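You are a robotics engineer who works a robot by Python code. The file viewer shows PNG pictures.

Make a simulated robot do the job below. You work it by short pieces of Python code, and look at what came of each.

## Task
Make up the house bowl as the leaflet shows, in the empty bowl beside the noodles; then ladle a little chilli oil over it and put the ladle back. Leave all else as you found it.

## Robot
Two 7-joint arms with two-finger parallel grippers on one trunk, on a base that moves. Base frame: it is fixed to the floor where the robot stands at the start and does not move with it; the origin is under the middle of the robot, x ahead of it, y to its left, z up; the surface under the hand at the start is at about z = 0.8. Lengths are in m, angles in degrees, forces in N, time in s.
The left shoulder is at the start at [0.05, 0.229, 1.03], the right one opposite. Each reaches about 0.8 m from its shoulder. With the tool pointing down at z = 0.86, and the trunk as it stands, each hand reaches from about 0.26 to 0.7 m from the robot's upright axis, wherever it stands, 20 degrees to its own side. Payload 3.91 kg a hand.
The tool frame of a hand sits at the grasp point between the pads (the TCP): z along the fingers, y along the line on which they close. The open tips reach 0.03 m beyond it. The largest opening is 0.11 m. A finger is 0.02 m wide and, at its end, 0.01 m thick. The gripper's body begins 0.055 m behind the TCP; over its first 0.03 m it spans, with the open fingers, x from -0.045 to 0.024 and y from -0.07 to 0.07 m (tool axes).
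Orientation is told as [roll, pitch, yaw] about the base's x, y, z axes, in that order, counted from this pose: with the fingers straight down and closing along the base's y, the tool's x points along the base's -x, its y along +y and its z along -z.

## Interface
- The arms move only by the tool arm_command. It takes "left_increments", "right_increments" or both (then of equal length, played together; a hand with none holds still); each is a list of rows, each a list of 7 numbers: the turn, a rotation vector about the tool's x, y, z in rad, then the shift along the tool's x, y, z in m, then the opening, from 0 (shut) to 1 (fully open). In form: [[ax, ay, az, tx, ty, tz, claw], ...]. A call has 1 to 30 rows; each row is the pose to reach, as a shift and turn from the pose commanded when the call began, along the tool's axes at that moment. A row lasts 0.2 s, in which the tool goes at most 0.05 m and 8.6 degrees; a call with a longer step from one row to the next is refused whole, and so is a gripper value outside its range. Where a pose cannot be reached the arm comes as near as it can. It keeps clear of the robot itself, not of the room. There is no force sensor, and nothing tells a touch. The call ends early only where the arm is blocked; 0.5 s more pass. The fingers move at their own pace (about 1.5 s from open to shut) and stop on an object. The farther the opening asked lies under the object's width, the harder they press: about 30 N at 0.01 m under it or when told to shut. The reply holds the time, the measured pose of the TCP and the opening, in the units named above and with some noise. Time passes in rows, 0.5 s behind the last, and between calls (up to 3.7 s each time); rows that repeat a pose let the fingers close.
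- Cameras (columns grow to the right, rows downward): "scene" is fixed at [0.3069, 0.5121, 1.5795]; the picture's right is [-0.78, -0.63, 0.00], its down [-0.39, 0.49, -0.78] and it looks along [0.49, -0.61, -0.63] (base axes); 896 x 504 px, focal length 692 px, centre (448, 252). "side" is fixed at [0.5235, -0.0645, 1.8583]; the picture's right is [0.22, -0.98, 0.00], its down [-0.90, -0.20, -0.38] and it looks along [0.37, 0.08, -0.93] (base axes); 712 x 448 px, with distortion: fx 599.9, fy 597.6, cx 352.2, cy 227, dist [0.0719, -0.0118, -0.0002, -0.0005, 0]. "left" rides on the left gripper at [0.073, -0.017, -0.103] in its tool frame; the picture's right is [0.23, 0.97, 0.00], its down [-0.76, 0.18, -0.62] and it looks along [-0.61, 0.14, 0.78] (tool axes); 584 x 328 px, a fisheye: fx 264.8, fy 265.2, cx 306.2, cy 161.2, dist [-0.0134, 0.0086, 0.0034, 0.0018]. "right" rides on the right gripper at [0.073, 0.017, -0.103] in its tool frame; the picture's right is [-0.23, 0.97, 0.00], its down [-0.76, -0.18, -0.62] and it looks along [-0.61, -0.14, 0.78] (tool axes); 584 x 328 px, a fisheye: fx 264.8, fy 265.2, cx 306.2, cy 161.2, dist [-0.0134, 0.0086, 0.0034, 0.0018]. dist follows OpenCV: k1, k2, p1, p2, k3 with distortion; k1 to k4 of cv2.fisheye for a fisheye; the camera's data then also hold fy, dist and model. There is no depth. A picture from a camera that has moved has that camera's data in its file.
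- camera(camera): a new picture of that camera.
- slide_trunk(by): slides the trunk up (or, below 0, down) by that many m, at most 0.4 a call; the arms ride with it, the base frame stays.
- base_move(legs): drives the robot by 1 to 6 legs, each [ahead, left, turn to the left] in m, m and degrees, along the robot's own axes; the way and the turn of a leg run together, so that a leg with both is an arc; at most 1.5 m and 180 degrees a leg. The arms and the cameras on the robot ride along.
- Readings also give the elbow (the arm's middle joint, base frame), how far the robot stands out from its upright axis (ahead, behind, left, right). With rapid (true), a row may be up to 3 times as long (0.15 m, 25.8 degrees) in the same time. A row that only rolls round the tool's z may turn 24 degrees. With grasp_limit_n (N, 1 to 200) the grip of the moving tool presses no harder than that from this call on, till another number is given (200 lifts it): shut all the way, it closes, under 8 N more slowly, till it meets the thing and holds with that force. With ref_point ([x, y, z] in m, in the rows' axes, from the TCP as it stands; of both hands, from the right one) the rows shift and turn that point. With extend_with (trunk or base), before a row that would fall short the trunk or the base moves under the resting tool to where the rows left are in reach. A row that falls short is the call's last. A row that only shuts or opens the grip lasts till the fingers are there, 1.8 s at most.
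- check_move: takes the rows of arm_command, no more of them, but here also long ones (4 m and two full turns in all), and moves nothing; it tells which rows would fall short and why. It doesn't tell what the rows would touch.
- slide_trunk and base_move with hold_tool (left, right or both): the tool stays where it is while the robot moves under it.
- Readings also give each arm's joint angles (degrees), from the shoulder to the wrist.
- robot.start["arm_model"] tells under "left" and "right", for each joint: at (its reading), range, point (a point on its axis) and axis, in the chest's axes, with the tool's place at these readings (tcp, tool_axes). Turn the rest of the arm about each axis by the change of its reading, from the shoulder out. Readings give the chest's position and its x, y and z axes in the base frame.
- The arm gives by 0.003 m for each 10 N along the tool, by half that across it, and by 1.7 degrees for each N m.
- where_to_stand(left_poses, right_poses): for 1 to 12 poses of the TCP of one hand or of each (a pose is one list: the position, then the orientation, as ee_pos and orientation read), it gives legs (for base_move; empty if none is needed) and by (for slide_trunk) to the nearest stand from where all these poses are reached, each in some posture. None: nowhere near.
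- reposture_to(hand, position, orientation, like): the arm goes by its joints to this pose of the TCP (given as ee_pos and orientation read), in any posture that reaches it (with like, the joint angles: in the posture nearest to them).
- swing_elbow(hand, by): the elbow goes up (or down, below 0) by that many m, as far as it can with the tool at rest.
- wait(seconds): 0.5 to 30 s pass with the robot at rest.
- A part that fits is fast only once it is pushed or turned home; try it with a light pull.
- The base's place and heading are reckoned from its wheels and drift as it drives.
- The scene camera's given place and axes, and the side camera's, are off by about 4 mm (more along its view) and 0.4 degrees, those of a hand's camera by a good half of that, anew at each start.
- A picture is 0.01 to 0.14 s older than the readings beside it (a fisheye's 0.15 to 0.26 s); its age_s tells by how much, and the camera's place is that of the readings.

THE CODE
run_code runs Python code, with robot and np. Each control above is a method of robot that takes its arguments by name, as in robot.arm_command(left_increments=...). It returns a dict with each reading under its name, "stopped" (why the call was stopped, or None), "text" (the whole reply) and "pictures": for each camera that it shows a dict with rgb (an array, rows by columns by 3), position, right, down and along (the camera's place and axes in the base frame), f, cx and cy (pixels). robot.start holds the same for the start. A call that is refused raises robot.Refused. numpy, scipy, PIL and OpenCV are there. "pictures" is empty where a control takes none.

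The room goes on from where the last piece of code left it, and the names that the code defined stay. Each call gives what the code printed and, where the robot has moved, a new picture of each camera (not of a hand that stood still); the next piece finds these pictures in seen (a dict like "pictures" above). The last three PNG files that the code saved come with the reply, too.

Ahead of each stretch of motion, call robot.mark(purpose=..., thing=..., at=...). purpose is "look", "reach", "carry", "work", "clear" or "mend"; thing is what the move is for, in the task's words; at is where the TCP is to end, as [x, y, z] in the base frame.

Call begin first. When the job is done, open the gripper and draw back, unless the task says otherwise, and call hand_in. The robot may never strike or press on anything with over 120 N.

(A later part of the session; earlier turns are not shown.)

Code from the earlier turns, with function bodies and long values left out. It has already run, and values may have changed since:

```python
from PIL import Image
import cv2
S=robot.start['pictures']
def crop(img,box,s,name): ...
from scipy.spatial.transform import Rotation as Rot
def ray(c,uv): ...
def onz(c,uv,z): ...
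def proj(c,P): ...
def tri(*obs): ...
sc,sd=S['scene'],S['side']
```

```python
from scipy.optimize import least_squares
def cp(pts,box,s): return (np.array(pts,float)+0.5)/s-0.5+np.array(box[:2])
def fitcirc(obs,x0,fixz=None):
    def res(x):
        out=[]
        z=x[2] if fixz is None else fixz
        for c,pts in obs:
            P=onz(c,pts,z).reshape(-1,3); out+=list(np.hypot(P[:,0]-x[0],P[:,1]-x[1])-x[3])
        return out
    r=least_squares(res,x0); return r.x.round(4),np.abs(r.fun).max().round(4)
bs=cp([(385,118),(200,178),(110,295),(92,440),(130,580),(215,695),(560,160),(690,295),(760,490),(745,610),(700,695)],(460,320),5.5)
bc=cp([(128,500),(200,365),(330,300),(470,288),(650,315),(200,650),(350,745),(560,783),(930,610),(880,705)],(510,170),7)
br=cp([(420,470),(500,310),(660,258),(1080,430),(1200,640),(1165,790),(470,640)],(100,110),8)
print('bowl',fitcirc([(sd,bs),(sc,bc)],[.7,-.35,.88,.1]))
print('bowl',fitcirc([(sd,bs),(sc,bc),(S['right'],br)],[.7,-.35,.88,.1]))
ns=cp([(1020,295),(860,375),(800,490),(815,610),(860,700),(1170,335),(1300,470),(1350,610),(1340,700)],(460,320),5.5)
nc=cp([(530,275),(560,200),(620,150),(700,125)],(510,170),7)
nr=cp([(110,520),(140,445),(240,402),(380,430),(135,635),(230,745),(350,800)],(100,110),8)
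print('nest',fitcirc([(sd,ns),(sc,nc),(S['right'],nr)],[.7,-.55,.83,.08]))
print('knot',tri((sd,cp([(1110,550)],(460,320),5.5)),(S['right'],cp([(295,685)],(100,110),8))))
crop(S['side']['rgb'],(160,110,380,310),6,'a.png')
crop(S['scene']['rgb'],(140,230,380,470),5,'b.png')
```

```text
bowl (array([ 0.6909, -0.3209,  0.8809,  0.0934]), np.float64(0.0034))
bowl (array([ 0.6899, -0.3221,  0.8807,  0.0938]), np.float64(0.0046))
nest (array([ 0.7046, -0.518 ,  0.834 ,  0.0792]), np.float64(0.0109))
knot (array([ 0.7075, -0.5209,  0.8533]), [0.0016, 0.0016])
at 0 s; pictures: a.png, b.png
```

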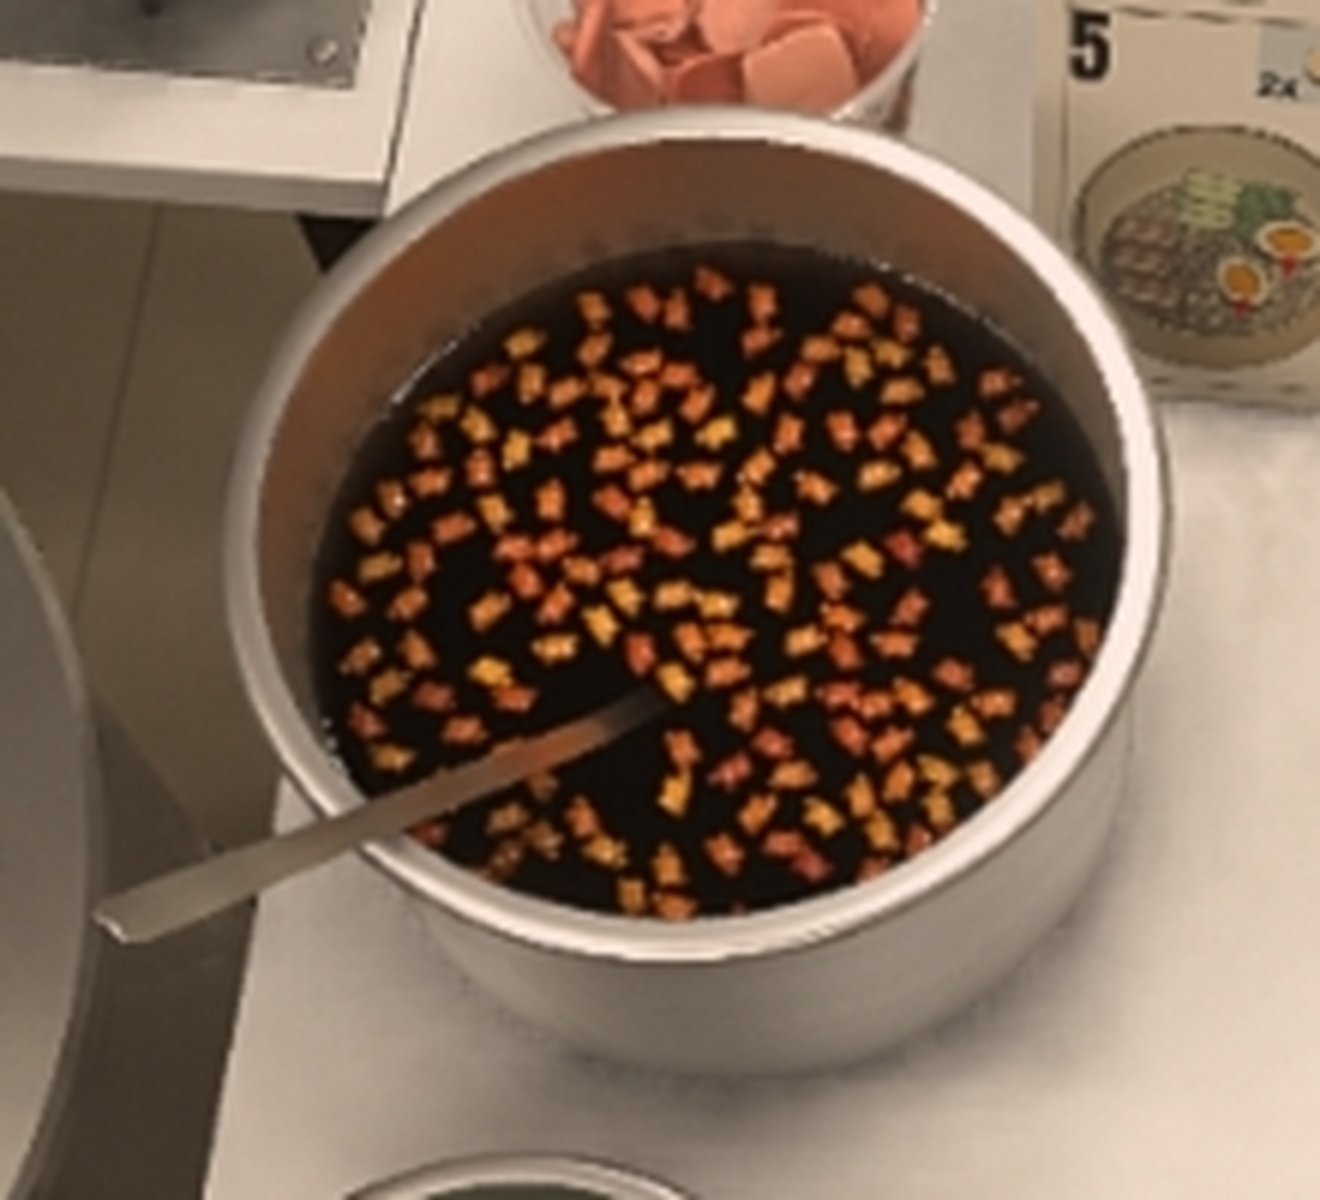

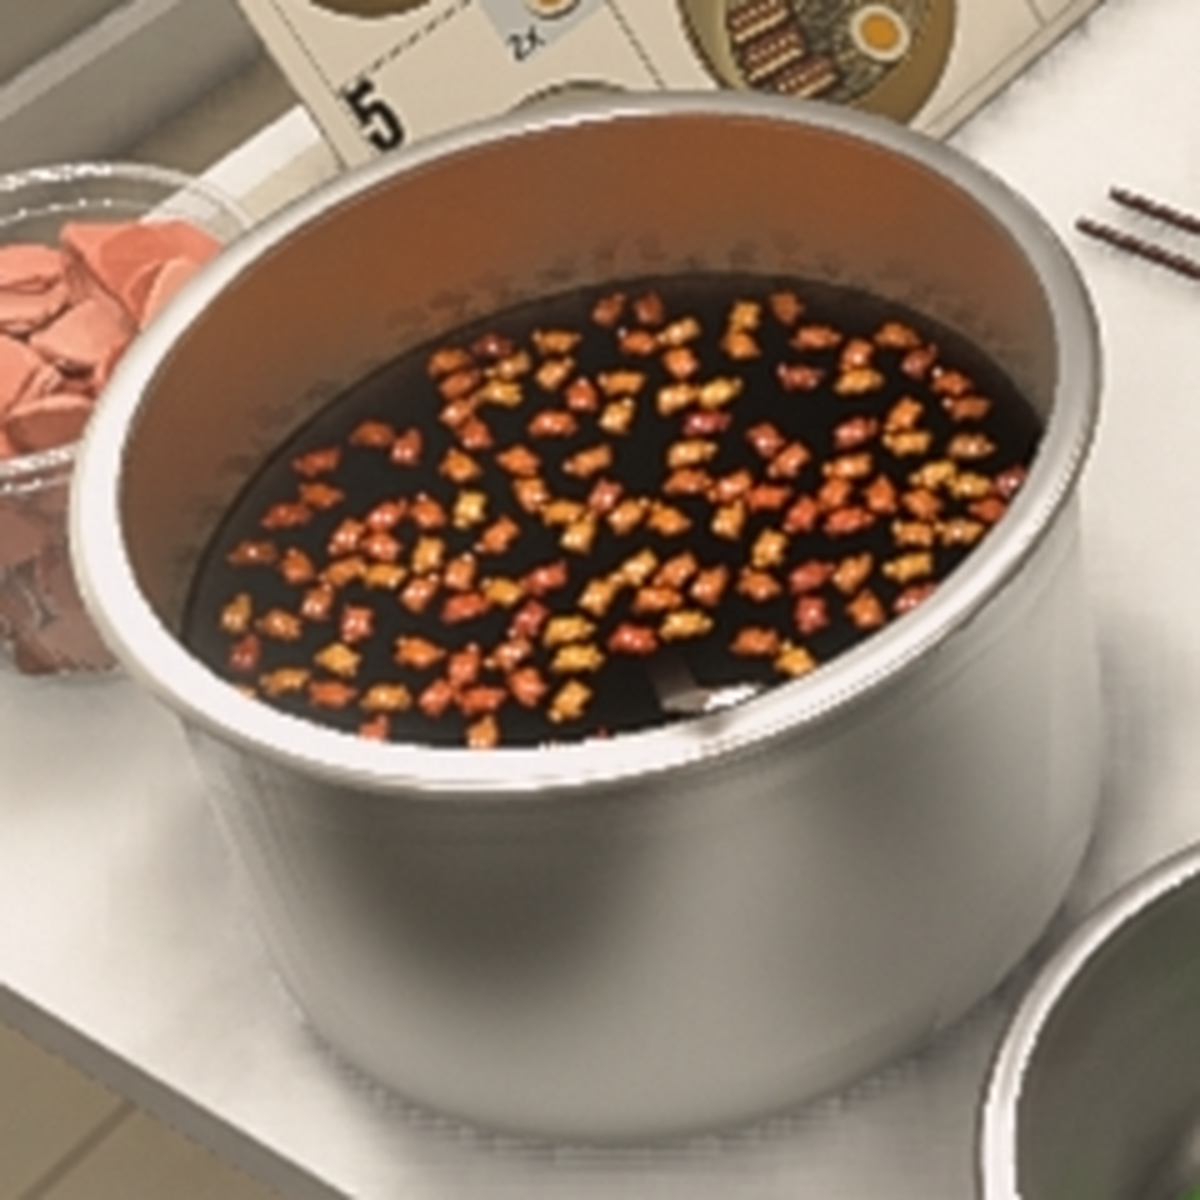

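```python
A=lambda p:cp(p,(160,110),6); B=lambda p:cp(p,(140,230),5)
ps=A([(720,105),(400,208),(260,400),(222,570),(280,770),(450,905),(680,962),(950,890),(1130,700),(1172,500),(1080,270),(900,135)])
pc=B([(700,90),(400,150),(150,330),(70,520),(160,700),(450,798),(800,735),(1050,540),(1105,370),(1000,165)])
print('pot outer rim',fitcirc([(sd,ps),(sc,pc)],[.9,.15,.97,.13]))
ps=A([(720,140),(430,228),(290,410),(260,560),(320,760),(680,918),(930,850),(1085,690),(1128,500),(1060,295)])
pc=B([(700,113),(400,175),(190,330),(120,510),(200,665),(450,745),(800,680),(1020,500),(1058,370),(980,195)])
print('pot inner rim',fitcirc([(sd,ps),(sc,pc)],[.9,.15,.97,.13]))
ps=A([(740,238),(480,325),(350,480),(310,640),(950,290),(1090,430)])
pc=B([(720,272),(450,330),(260,470),(185,620),(950,330),(1030,410)])
print('oil',fitcirc([(sd,ps),(sc,pc)],[.9,.15,.92,.12]))
print('handle end',tri((sd,A([(108,928)])),(sc,B([(735,695)]))))
print('handle oil',tri((sd,A([(665,700)])),(sc,B([(665,660)]))))
print('handle end corners',onz(sd,A([(95,916),(125,943)]),1.04))
for z in (0.96,0.97,0.98):print(onz(sd,A([(345,832)]),z))
print(onz(sc,[(40,365),(110,410),(530,500),(590,410),(650,290)],0.79))
```

```text
pot outer rim (array([0.9153, 0.1523, 0.948 , 0.1325]), np.float64(0.0029))
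pot inner rim (array([0.9146, 0.1528, 0.9507, 0.1202]), np.float64(0.0028))
oil (array([0.918 , 0.1529, 0.8875, 0.1191]), np.float64(0.002))
handle end (array([0.7412, 0.2409, 1.0346]), [0.0007, 0.0007])
handle oil (array([0.8878, 0.1653, 0.8771]), [0.0038, 0.0038])
handle end corners [[0.7413 0.2424 1.04  ]
 [0.7364 0.2333 1.04  ]]
[0.799  0.2161 0.96  ]
[0.7959 0.213  0.97  ]
[0.7929 0.2099 0.98  ]
[[ 1.2327  0.3495  0.79  ]
 [ 1.0721  0.3283  0.79  ]
 [ 0.531   0.0713  0.79  ]
 [ 0.5434 -0.0998  0.79  ]
 [ 0.5923 -0.3871  0.79  ]]
at 0 s; pictures: none, as the robot has not moved
```

```python
L=S['left'];R=S['right']
print('Xfoot L',onz(L,[(135,57),(277,55),(210,93),(255,118),(78,93),(47,115)],0.02))
print('Xfoot R',onz(R,[(222,70),(262,71),(365,14),(340,40)],0.02))
print('foot tri',tri((L,(135,57)),(R,(222,70))),tri((L,(277,55)),(R,(365,14))))
print('jar',tri((L,(74,68)),(R,(165,98))), onz(R,[(190,68)],0.0),onz(L,[(112,45)],0.0))
print('leg pad',tri((sc,(712,316)),(R,(114,100))))
print('side table edge',onz(sc,[(757,96),(896,124),(790,25)],0.79))
print('side shelf',onz(sc,[(733,280),(896,330)],0.15))
print('boiler',onz(L,[(310,75),(335,55),(360,48)],0.0))
print('tray in scene',proj(sc,[(0.7,-0.95,0.8),(0.73,-1.17,0.8),(0.9,-0.93,0.8),(0.93,-1.15,0.8)]))
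tp=cp([(455,375),(480,335),(470,420),(520,455)],(480,0),3.4)
tr=cp([(440,490),(520,450),(700,540),(900,700),(1050,870),(1030,950),(900,955),(700,870),(520,690)],(0,150),9)
print('tall pot',fitcirc([(sc,tp),(R,tr)],[.75,-.75,.93,.1]))
print('its handle',tri((sc,cp([(968,325)],(480,0),3.4)),(R,cp([(218,575)],(0,150),9))))
```

```text
Xfoot L [[ 0.7089 -0.5554  0.02  ]
 [ 0.6118  0.1497  0.02  ]
 [ 0.8508 -0.1361  0.02  ]
 [ 0.945   0.0995  0.02  ]
 [ 0.9566 -1.025   0.02  ]
 [ 1.1616 -1.4275  0.02  ]]
Xfoot R [[ 0.7157 -0.5446  0.02  ]
 [ 0.7763 -0.3593  0.02  ]
 [ 0.6126  0.152   0.02  ]
 [ 0.7129  0.021   0.02  ]]
foot tri (array([ 0.7054, -0.5381,  0.042 ]), [0.0055, 0.0055]) (array([0.6109, 0.1504, 0.0257]), [0.0009, 0.0009])
jar (array([ 0.6775, -0.7252,  0.2874]), [0.0056, 0.0056]) [ 0.6565 -0.7105  0.    ] [ 0.659  -0.7185  0.    ]
leg pad (array([ 0.6343, -1.17  ,  0.1127]), [0.0038, 0.0038])
side table edge [[ 0.7136 -1.2313  0.79  ]
 [ 0.4058 -1.2919  0.79  ]
 [ 0.8084 -1.7766  0.79  ]]
side shelf [[ 0.6425 -1.3229  0.15  ]
 [ 0.1931 -1.4044  0.15  ]]
boiler [[0.6794 0.3116 0.    ]
 [0.5601 0.3954 0.    ]
 [0.4988 0.4926 0.    ]]
tray in scene [[719.6071 137.2655]
 [742.6629  99.1231]
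 [635.0846 114.2674]
 [663.9841  79.8356]]
tall pot (array([ 0.7411, -0.7475,  0.9245,  0.1191]), np.float64(0.01))
its handle (array([ 0.601 , -0.816 ,  0.9838]), [0.0031, 0.0031])
at 0 s; pictures: none, as the robot has not moved
```

```python
def avg(cam,n=8):
    ps=[robot.camera(camera=cam)['pictures'][cam] for _ in range(n)]
    c=dict(ps[-1]); c['rgb']=np.mean([p['rgb'].astype(float) for p in ps],0).round().astype(np.uint8); return c
sdA=avg('side'); scA=avg('scene')
def rect(img,quad,W=2100,H=1485):
    M=cv2.getPerspectiveTransform(np.float32(quad),np.float32([[0,0],[W,0],[W,H],[0,H]]))
    return cv2.warpPerspective(img,M,(W,H),flags=cv2.INTER_LANCZOS4)
q=cp([(48,50),(1350,127),(1110,900),(32,825)],(325,10),5)
tl=tri((sc,(140,158)),(sd,(334.5,20.5)))[0]; tr_=tri((sc,(324.5,56)),(sd,(594.5,35.5)))[0]
br_=onz(sd,q[2],0.795); print(tl,tr_,br_,np.linalg.norm(tr_-tl),np.linalg.norm(br_-tr_))
def plane(c,o,ex,ey,W,H):
    X,Y=np.meshgrid(np.linspace(0,1,W),np.linspace(0,1,H))
    uv=proj(c,o+X.reshape(-1,1)*ex+Y.reshape(-1,1)*ey).astype(np.float32)
    return cv2.remap(c['rgb'],uv[:,0].reshape(H,W),uv[:,1].reshape(H,W),cv2.INTER_LANCZOS4)
ex=tr_-tl; ey=br_-tr_
W=int(np.linalg.norm(ex)*3500);H=int(np.linalg.norm(ey)*3500)
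i1=plane(sdA,tl,ex,ey,W,H); i2=plane(scA,tl,ex,ey,W,H)
Image.fromarray(i1).save('a.png'); Image.fromarray(i2).save('b.png')
```

```text
[1.2035 0.1165 1.0536] [ 1.2643 -0.3065  1.0524] [ 1.1058 -0.324   0.795 ] 0.4273488972724745 0.30279680693198696
at 0 s; pictures: a.png, b.png
```

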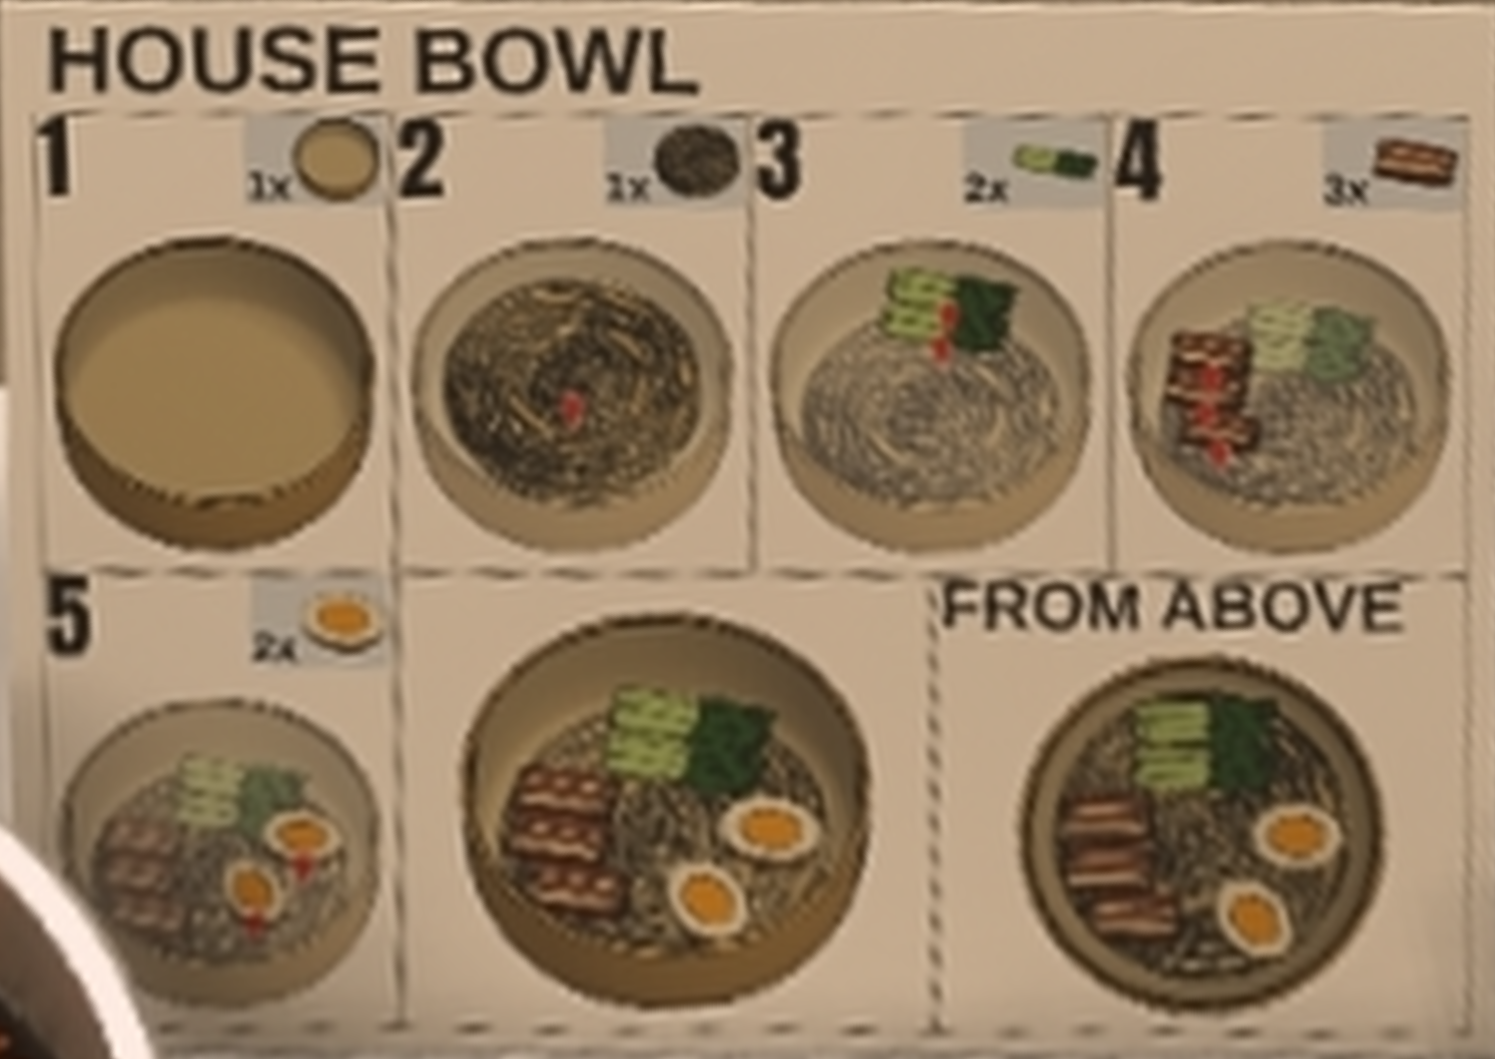

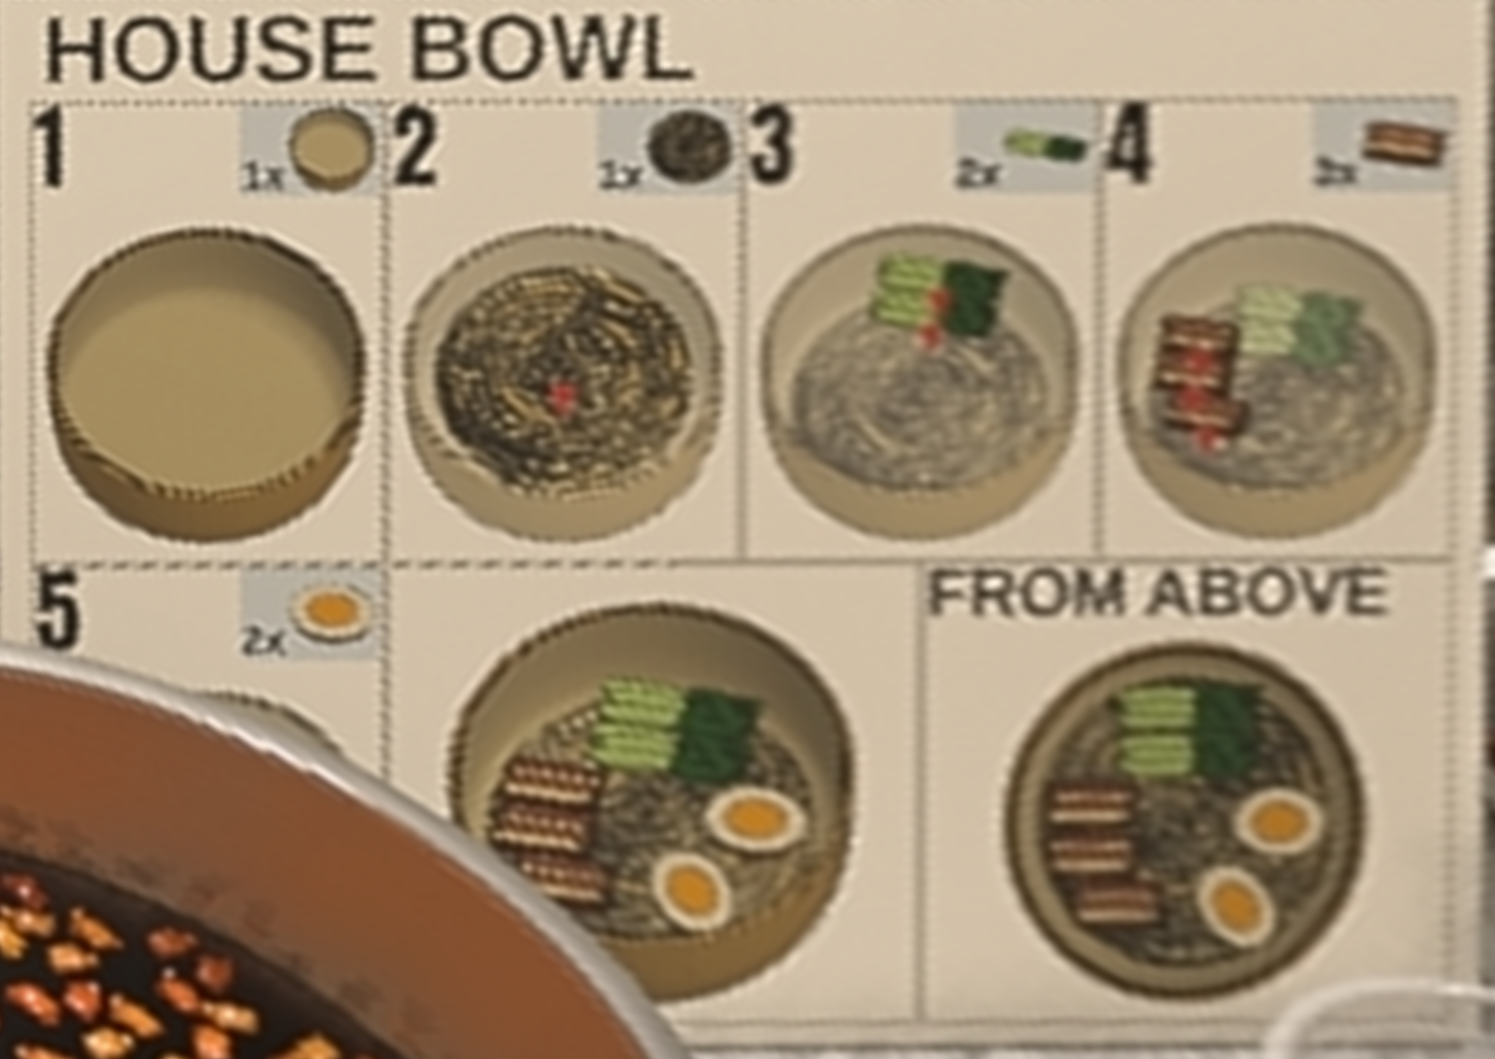

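```python
crop(scA['rgb'],(540,300,720,480),6,'a.png')
crop(R['rgb'],(130,45,220,130),11,'b.png')
AM=robot.start['arm_model']
def Rori(o):  # orientation -> tool axes as columns
    return Rot.from_euler('xyz',o,degrees=True).as_matrix()@np.diag([-1.,1,-1])
def oriR(Rm): return Rot.from_matrix(Rm@np.diag([-1.,1,-1])).as_euler('xyz',degrees=True)
def fk(h,q,full=False):
    m=AM[h]; Rm=np.eye(3); t=np.zeros(3); pts=[];axs=[]
    for i in range(7):
        a=np.array(m['axis'][i]);a=a/np.linalg.norm(a);p=np.array(m['point'][i])
        pts.append(Rm@p+t);axs.append(Rm@a)
        Ri=Rot.from_rotvec(a*np.radians(q[i]-m['at'][i])).as_matrix()
        t=t+Rm@(p-Ri@p); Rm=Rm@Ri
    P=Rm@np.array(m['tcp'])+t; T=Rm@np.array(m['tool_axes']).T
    return (P,T,np.array(pts),np.array(axs)) if full else (P,T)
def ik(h,P,T,q0,it=60,margin=2):
    q=np.array(q0,float); lo,hi=np.array(AM[h]['range']).T; lo=lo+margin;hi=hi-margin
    q=np.clip(q,lo,hi)
    for _ in range(it):
        p,t,pts,axs=fk(h,q,True)
        e=np.r_[P-p,0.3*Rot.from_matrix(T@t.T).as_rotvec()]
        if np.linalg.norm(e)<2e-4:break
        J=np.r_[np.cross(axs,p-pts).T,0.3*axs.T]
        act=np.ones(7,bool)
        for k in range(4):
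            Ja=J*act; dq=np.degrees(Ja.T@np.linalg.solve(Ja@Ja.T+1e-4*np.eye(6),e))
            bad=((q>=hi-1e-6)&(dq>0))|((q<=lo+1e-6)&(dq<0))
            if not bad.any():break
            act&=~bad
        q=np.clip(q+dq*min(1,15/max(1e-9,np.abs(dq).max())),lo,hi)
    return q,np.linalg.norm(e)
print(fk('left',robot.start['left_joint angles']))
# table edge
E=onz(sc,[(530,500),(590,404),(648,300)],0.788);print(E)
E=onz(sd,[(168,445),(200,300),(225,145)],0.788);print(E)
print(onz(sd,[(250,78),(330,82),(580,99),(710,105)],0.788))
```

```text
(array([0.3545, 0.2188, 0.0071]), array([[-1.    , -0.0003,  0.0001],
       [-0.0003,  1.    ,  0.0006],
       [-0.0001,  0.0006, -1.    ]]))
[[ 0.5315  0.0702  0.788 ]
 [ 0.5494 -0.1107  0.788 ]
 [ 0.5843 -0.3641  0.788 ]]
[[0.5018 0.2428 0.788 ]
 [0.7485 0.2697 0.788 ]
 [1.07   0.3208 0.788 ]]
[[ 1.2383  0.3163  0.788 ]
 [ 1.2659  0.148   0.788 ]
 [ 1.3341 -0.3712  0.788 ]
 [ 1.3718 -0.6268  0.788 ]]
at 0 s; pictures: a.png, b.png
```

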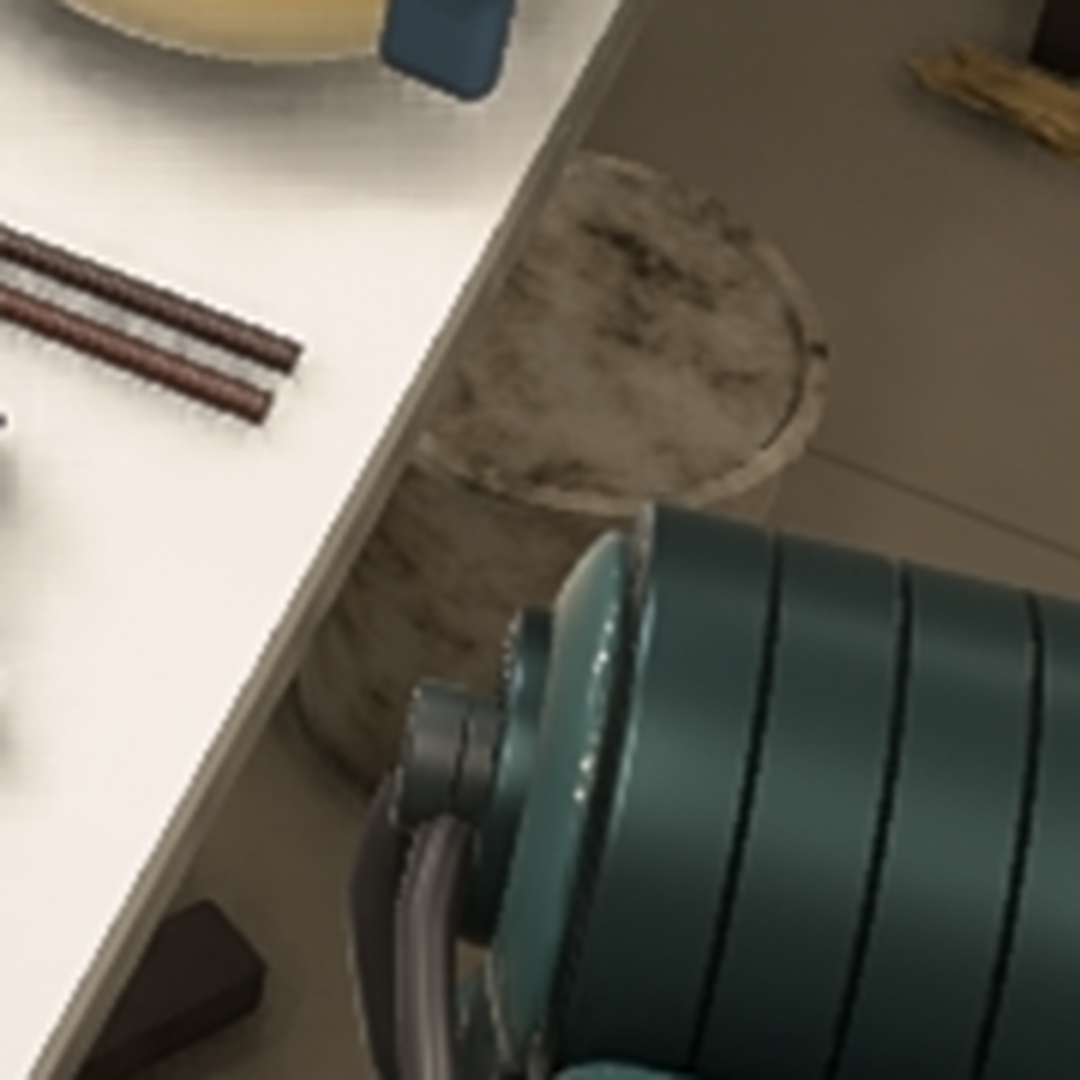

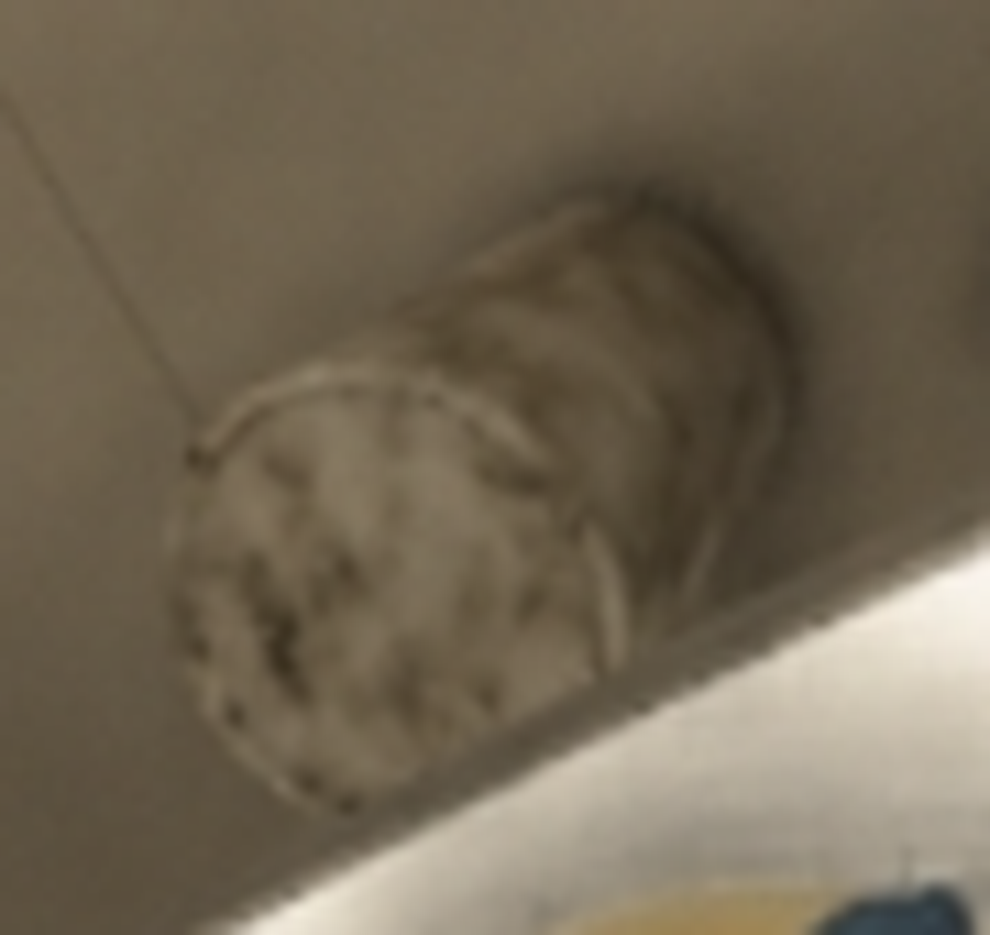

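```python
jc=cp([(580,150),(720,205),(825,360),(790,460),(650,515),(500,500),(420,450)],(540,300),6)
jr=cp([(195,450),(330,362),(500,410),(620,600),(170,570),(210,710),(340,810)],(130,45),11)
print(fitcirc([(sc,jc),(R,jr)],[.66,-.72,.3,.1]))
TH=np.radians(7.8); U=np.array([np.cos(TH),np.sin(TH),0]); V=np.array([-np.sin(TH),np.cos(TH),0]); Z=np.array([0,0,1.])
def uv(p): p=np.array(p); return np.array([p@U,p@V,p[2]])
def W(u,v,z): return u*U+v*V+z*Z
for n,p in dict(bowl=(.690,-.321,.881),nood=(.706,-.519,.85),tall=(.741,-.748,.93),tallh=(.601,-.816,.984),tray=(.70,-.96,.8),jar=(.69,-.745,.28),foot=(.705,-.538,0),pad=(.634,-1.17,.1),edge=(.5494,-.1107,.79),lad=(.7412,.2409,1.0346)).items(): print(n,uv(p))
def reach(h,base,hd,cz,P,o,seeds=None):
    Rb=Rot.from_euler('z',hd,degrees=True).as_matrix()
    p=Rb.T@(np.array(P)-np.array([base[0],base[1],cz])); T=Rb.T@Rori(o)
    return ik(h,p,T,AM[h]['at'] if seeds is None else seeds)
for (bu,bv,hd) in [(0.17,-0.52,7.8),(0.17,-0.56,7.8),(0.2,-0.56,7.8)]:
    b=W(bu,bv,0); print(bu,bv,hd,b)
    for n,P in dict(bowlfar=W(.70,-.41,.85),bowlleft=W(.64,-.365,.85),bowlhi=W(.64,-.41,1.0),tray=W(.65,-1.15,.82),trayfar=W(.75,-1.22,.82),mid=W(.62,-.85,1.05)).items():
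        q,e=reach('right',b,hd,1.08,P,[0,0,7.8]); print('  ',n,q.round(0),round(e,3))
```

```text
(array([ 0.7064, -0.7616,  0.2393,  0.1071]), np.float64(0.0054))
bowl [ 0.6401 -0.4117  0.881 ]
nood [ 0.629 -0.61   0.85 ]
tall [ 0.6326 -0.8416  0.93  ]
tallh [ 0.4847 -0.89    0.984 ]
tray [ 0.5632 -1.0461  0.8   ]
jar [ 0.5825 -0.8318  0.28  ]
foot [ 0.6255 -0.6287  0.    ]
pad [ 0.4693 -1.2452  0.1   ]
edge [ 0.5293 -0.1842  0.79  ]
lad [0.767  0.1381 1.0346]
0.17 -0.52 7.8 [ 0.239  -0.4921  0.    ]
   bowlfar [  86.  -16.  -93.   39.  -90.   86. -125.] 0.0
   bowlleft [  87.  -18.  -94.   50.  -90.   85. -112.] 0.0
   bowlhi [ 102.   -9.  -86.   59.  -81.   98. -111.] 0.0
   tray [ 102.   74. -119.   71.  -92.   71. -170.] 0.094
   trayfar [  89.   63. -106.   54.  -97.   66. -170.] 0.16
   mid [ 104.   59.  -79.   95.  -81.  112. -142.] 0.0
0.17 -0.56 7.8 [ 0.2444 -0.5317  0.    ]
   bowlfar [  88.  -21.  -97.   33.  -86.   83. -124.] 0.019
   bowlleft [  87.  -21.  -95.   45.  -89.   84. -111.] 0.031
   bowlhi [ 103.  -18.  -86.   47.  -81.   98. -114.] 0.0
   tray [  89.   73. -102.   74.  -94.   75. -170.] 0.066
   trayfar [  95.   61. -116.   55.  -89.   65. -170.] 0.136
   mid [ 104.   55.  -79.   97.  -79.  111. -135.] 0.0
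0.2 -0.56 7.8 [ 0.2742 -0.5277  0.    ]
   bowlfar [  85.  -21.  -90.   39.  -94.   87. -120.] 0.001
   bowlleft [  87.  -21.  -95.   51.  -89.   84. -106.] 0.019
   bowlhi [ 103.  -15.  -86.   57.  -80.   98. -107.] 0.0
   tray [ 111.   75. -130.   79.  -88.   70. -170.] 0.061
   trayfar [  97.   64. -118.   59.  -89.   66. -170.] 0.126
   mid [ 104.   59.  -77.  104.  -77.  111. -132.] 0.0
at 0 s; pictures: none, as the robot has not moved
```

```python
st=robot.start
def leg_to(x,y,hd):
    x0,y0,h0=st['robot x, y, heading']; th=np.radians(hd-h0); d=np.array([x-x0,y-y0])
    a=-(np.radians(h0)+th/2); d=np.array([[np.cos(a),-np.sin(a)],[np.sin(a),np.cos(a)]])@d
    if abs(th)>1e-6: d=d*(th/2)/np.sin(th/2)
    return [float(d[0]),float(d[1]),float(hd-h0)]
b=W(0.17,-0.55,0); lg=leg_to(b[0],b[1],7.8); print(b,lg)
robot.mark(purpose='reach',thing='noodles',at=[0.706,-0.519,0.87])
st=robot.base_move(legs=[lg]); print(st['text'])
```

```text
[ 0.2431 -0.5218  0.    ] [0.2078735102604435, -0.5385270392141723, 7.8999999999999995]
time_s: 5.3
left_ee_pos: [0.5585, -0.2557, 1.0366]
left_orientation: [0.0, 0.1, 8.3]
left_opening: 0.1099
left_joint angles: [105.7, 52.5, -69.1, 114.7, 114.6, -115.2, 69.6]
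left_elbow: [0.4139, -0.0284, 1.0918]
right_ee_pos: [0.7519, -0.5339, 1.0965]
right_orientation: [0.0, 0.0, 8.4]
right_opening: 0.1099
right_joint angles: [113.4, 14.9, -78.5, 63.1, -76.3, 115.2, -126.4]
right_elbow: [0.6114, -0.7621, 1.1551]
trunk travel left (down, up): [-0.25, 0.253]
robot x, y, heading: [0.2439, -0.525, 8.4]
stands out: [0.551, 0.295, 0.532, 0.359]
chest position: [0.242, -0.5246, 1.0299]
chest axes: [[0.9892, 0.1467, 0.0], [-0.1467, 0.9892, -0.0002], [0.0, 0.0002, 1.0]]
at 5 s; pictures: scene, right, left, side
```

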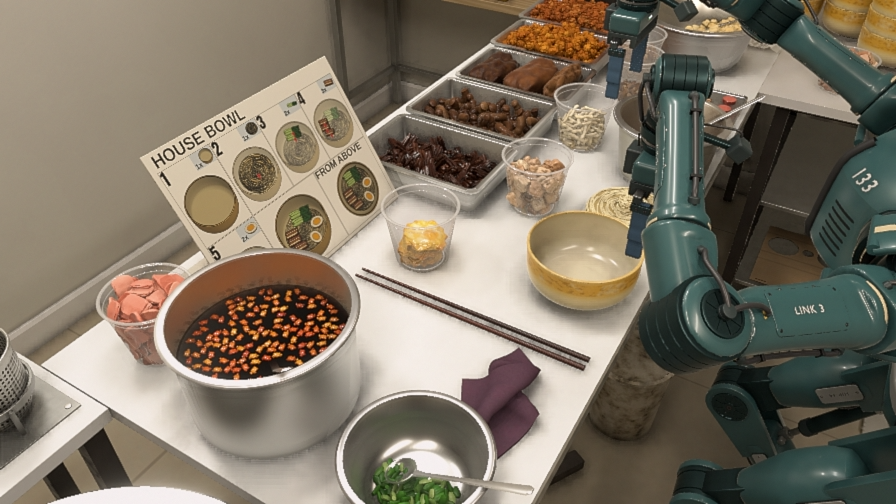

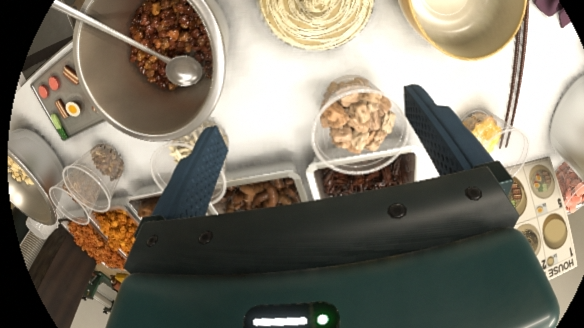

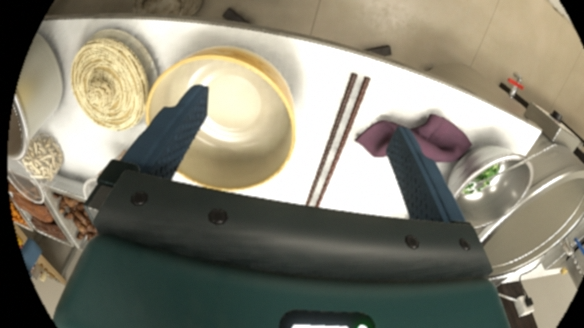

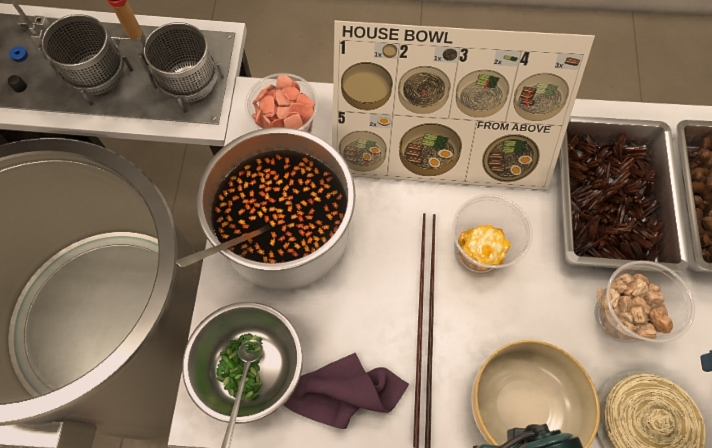

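```python
R1=avg('right',6); L1=avg('left',6); sc1=avg('scene',4)
crop(R1['rgb'],(15,30,135,160),9,'a.png')
crop(sc1['rgb'],(560,0,896,504),2.6,'b.png')
crop(R1['rgb'],(230,0,410,70),7,'c.png')
print(onz(R1,[(30,83),(65,141),(106,120),(70,42)],0.80))
print([uv(p) for p in onz(R1,[(30,83),(65,141),(106,120),(70,42)],0.80)])
```

```text
[[ 0.7062 -1.1833  0.8   ]
 [ 0.8793 -1.1548  0.8   ]
 [ 0.849  -0.9656  0.8   ]
 [ 0.6658 -0.982   0.8   ]]
[array([ 0.5391, -1.2682,  0.8   ]), array([ 0.7145, -1.2635,  0.8   ]), array([ 0.7101, -1.0719,  0.8   ]), array([ 0.5263, -1.0633,  0.8   ])]
at 5 s; pictures: a.png, b.png, c.png
```

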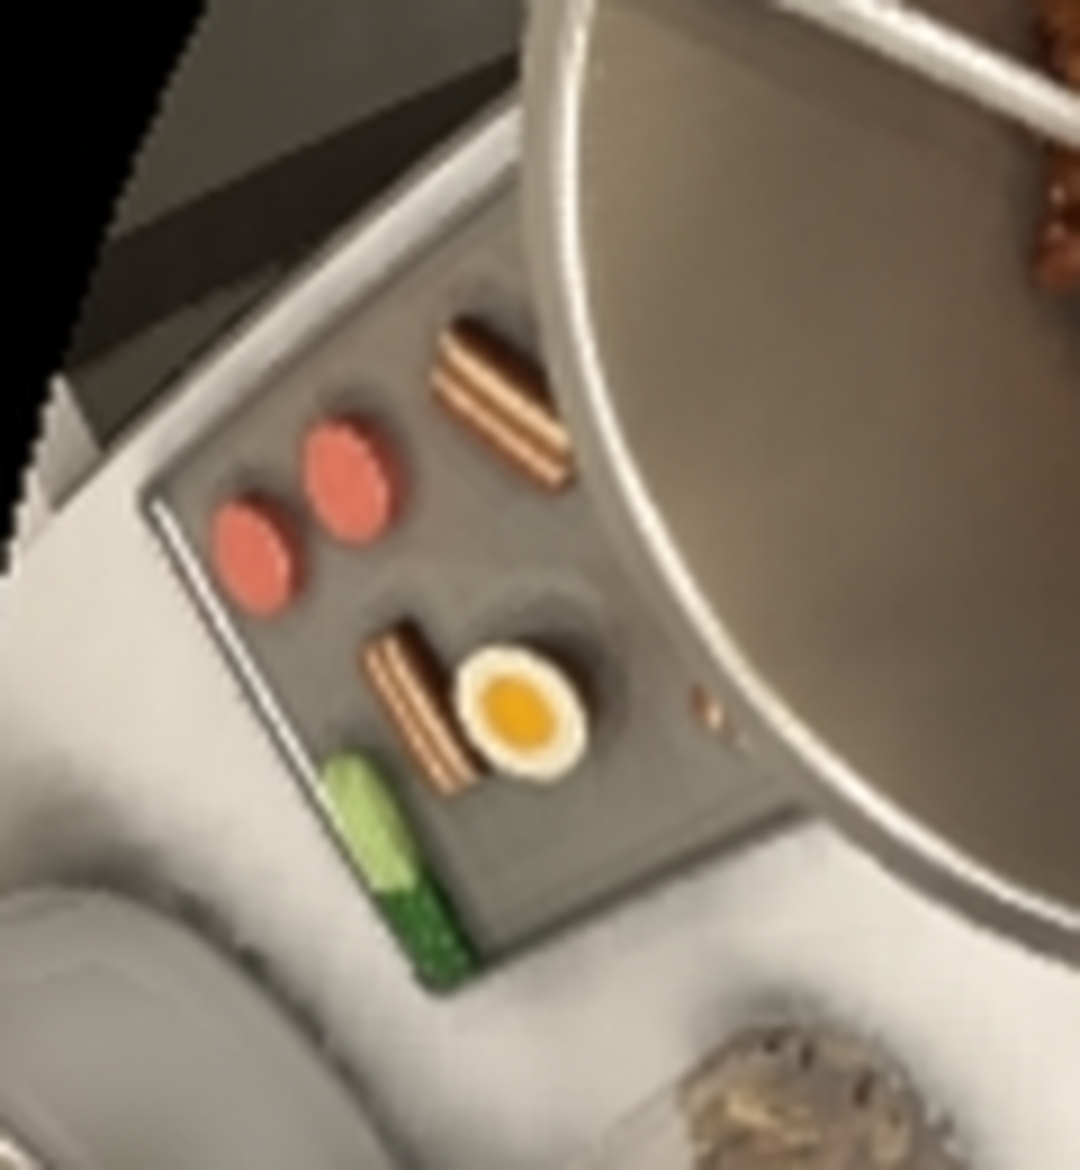

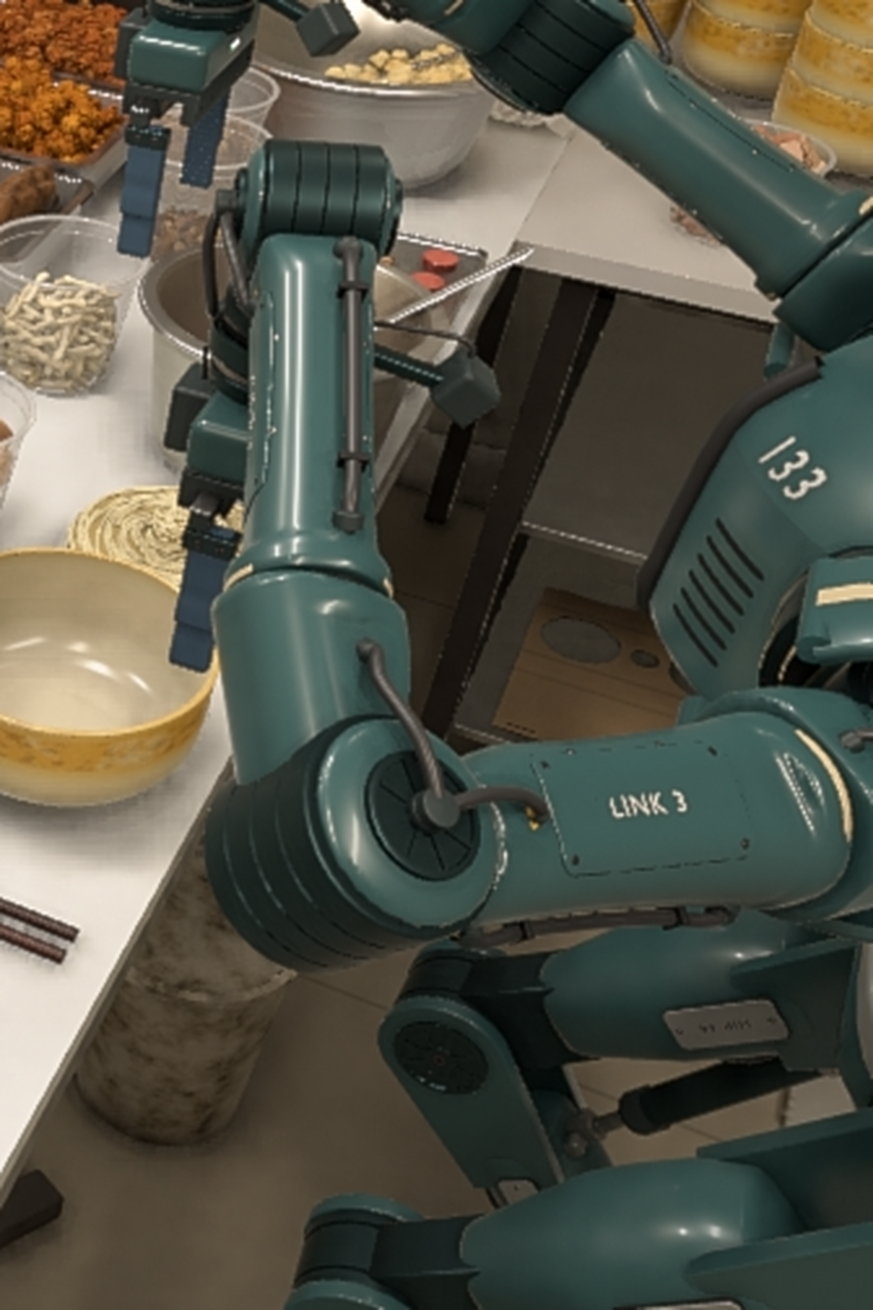

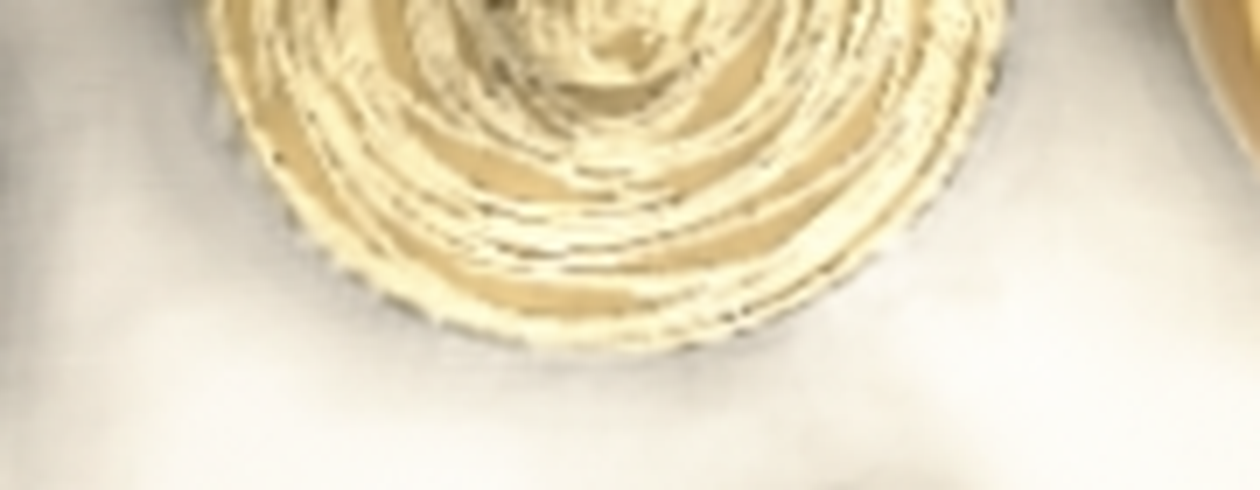

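```python
crop(L1['rgb'],(55,15,175,145),9,'a.png')
crop(sdA['rgb'],(595,360,712,448),11,'b.png')
crop(sc1['rgb'],(575,175,655,225),14,'c.png')
```

```text
at 5 s; pictures: a.png, b.png, c.png
```

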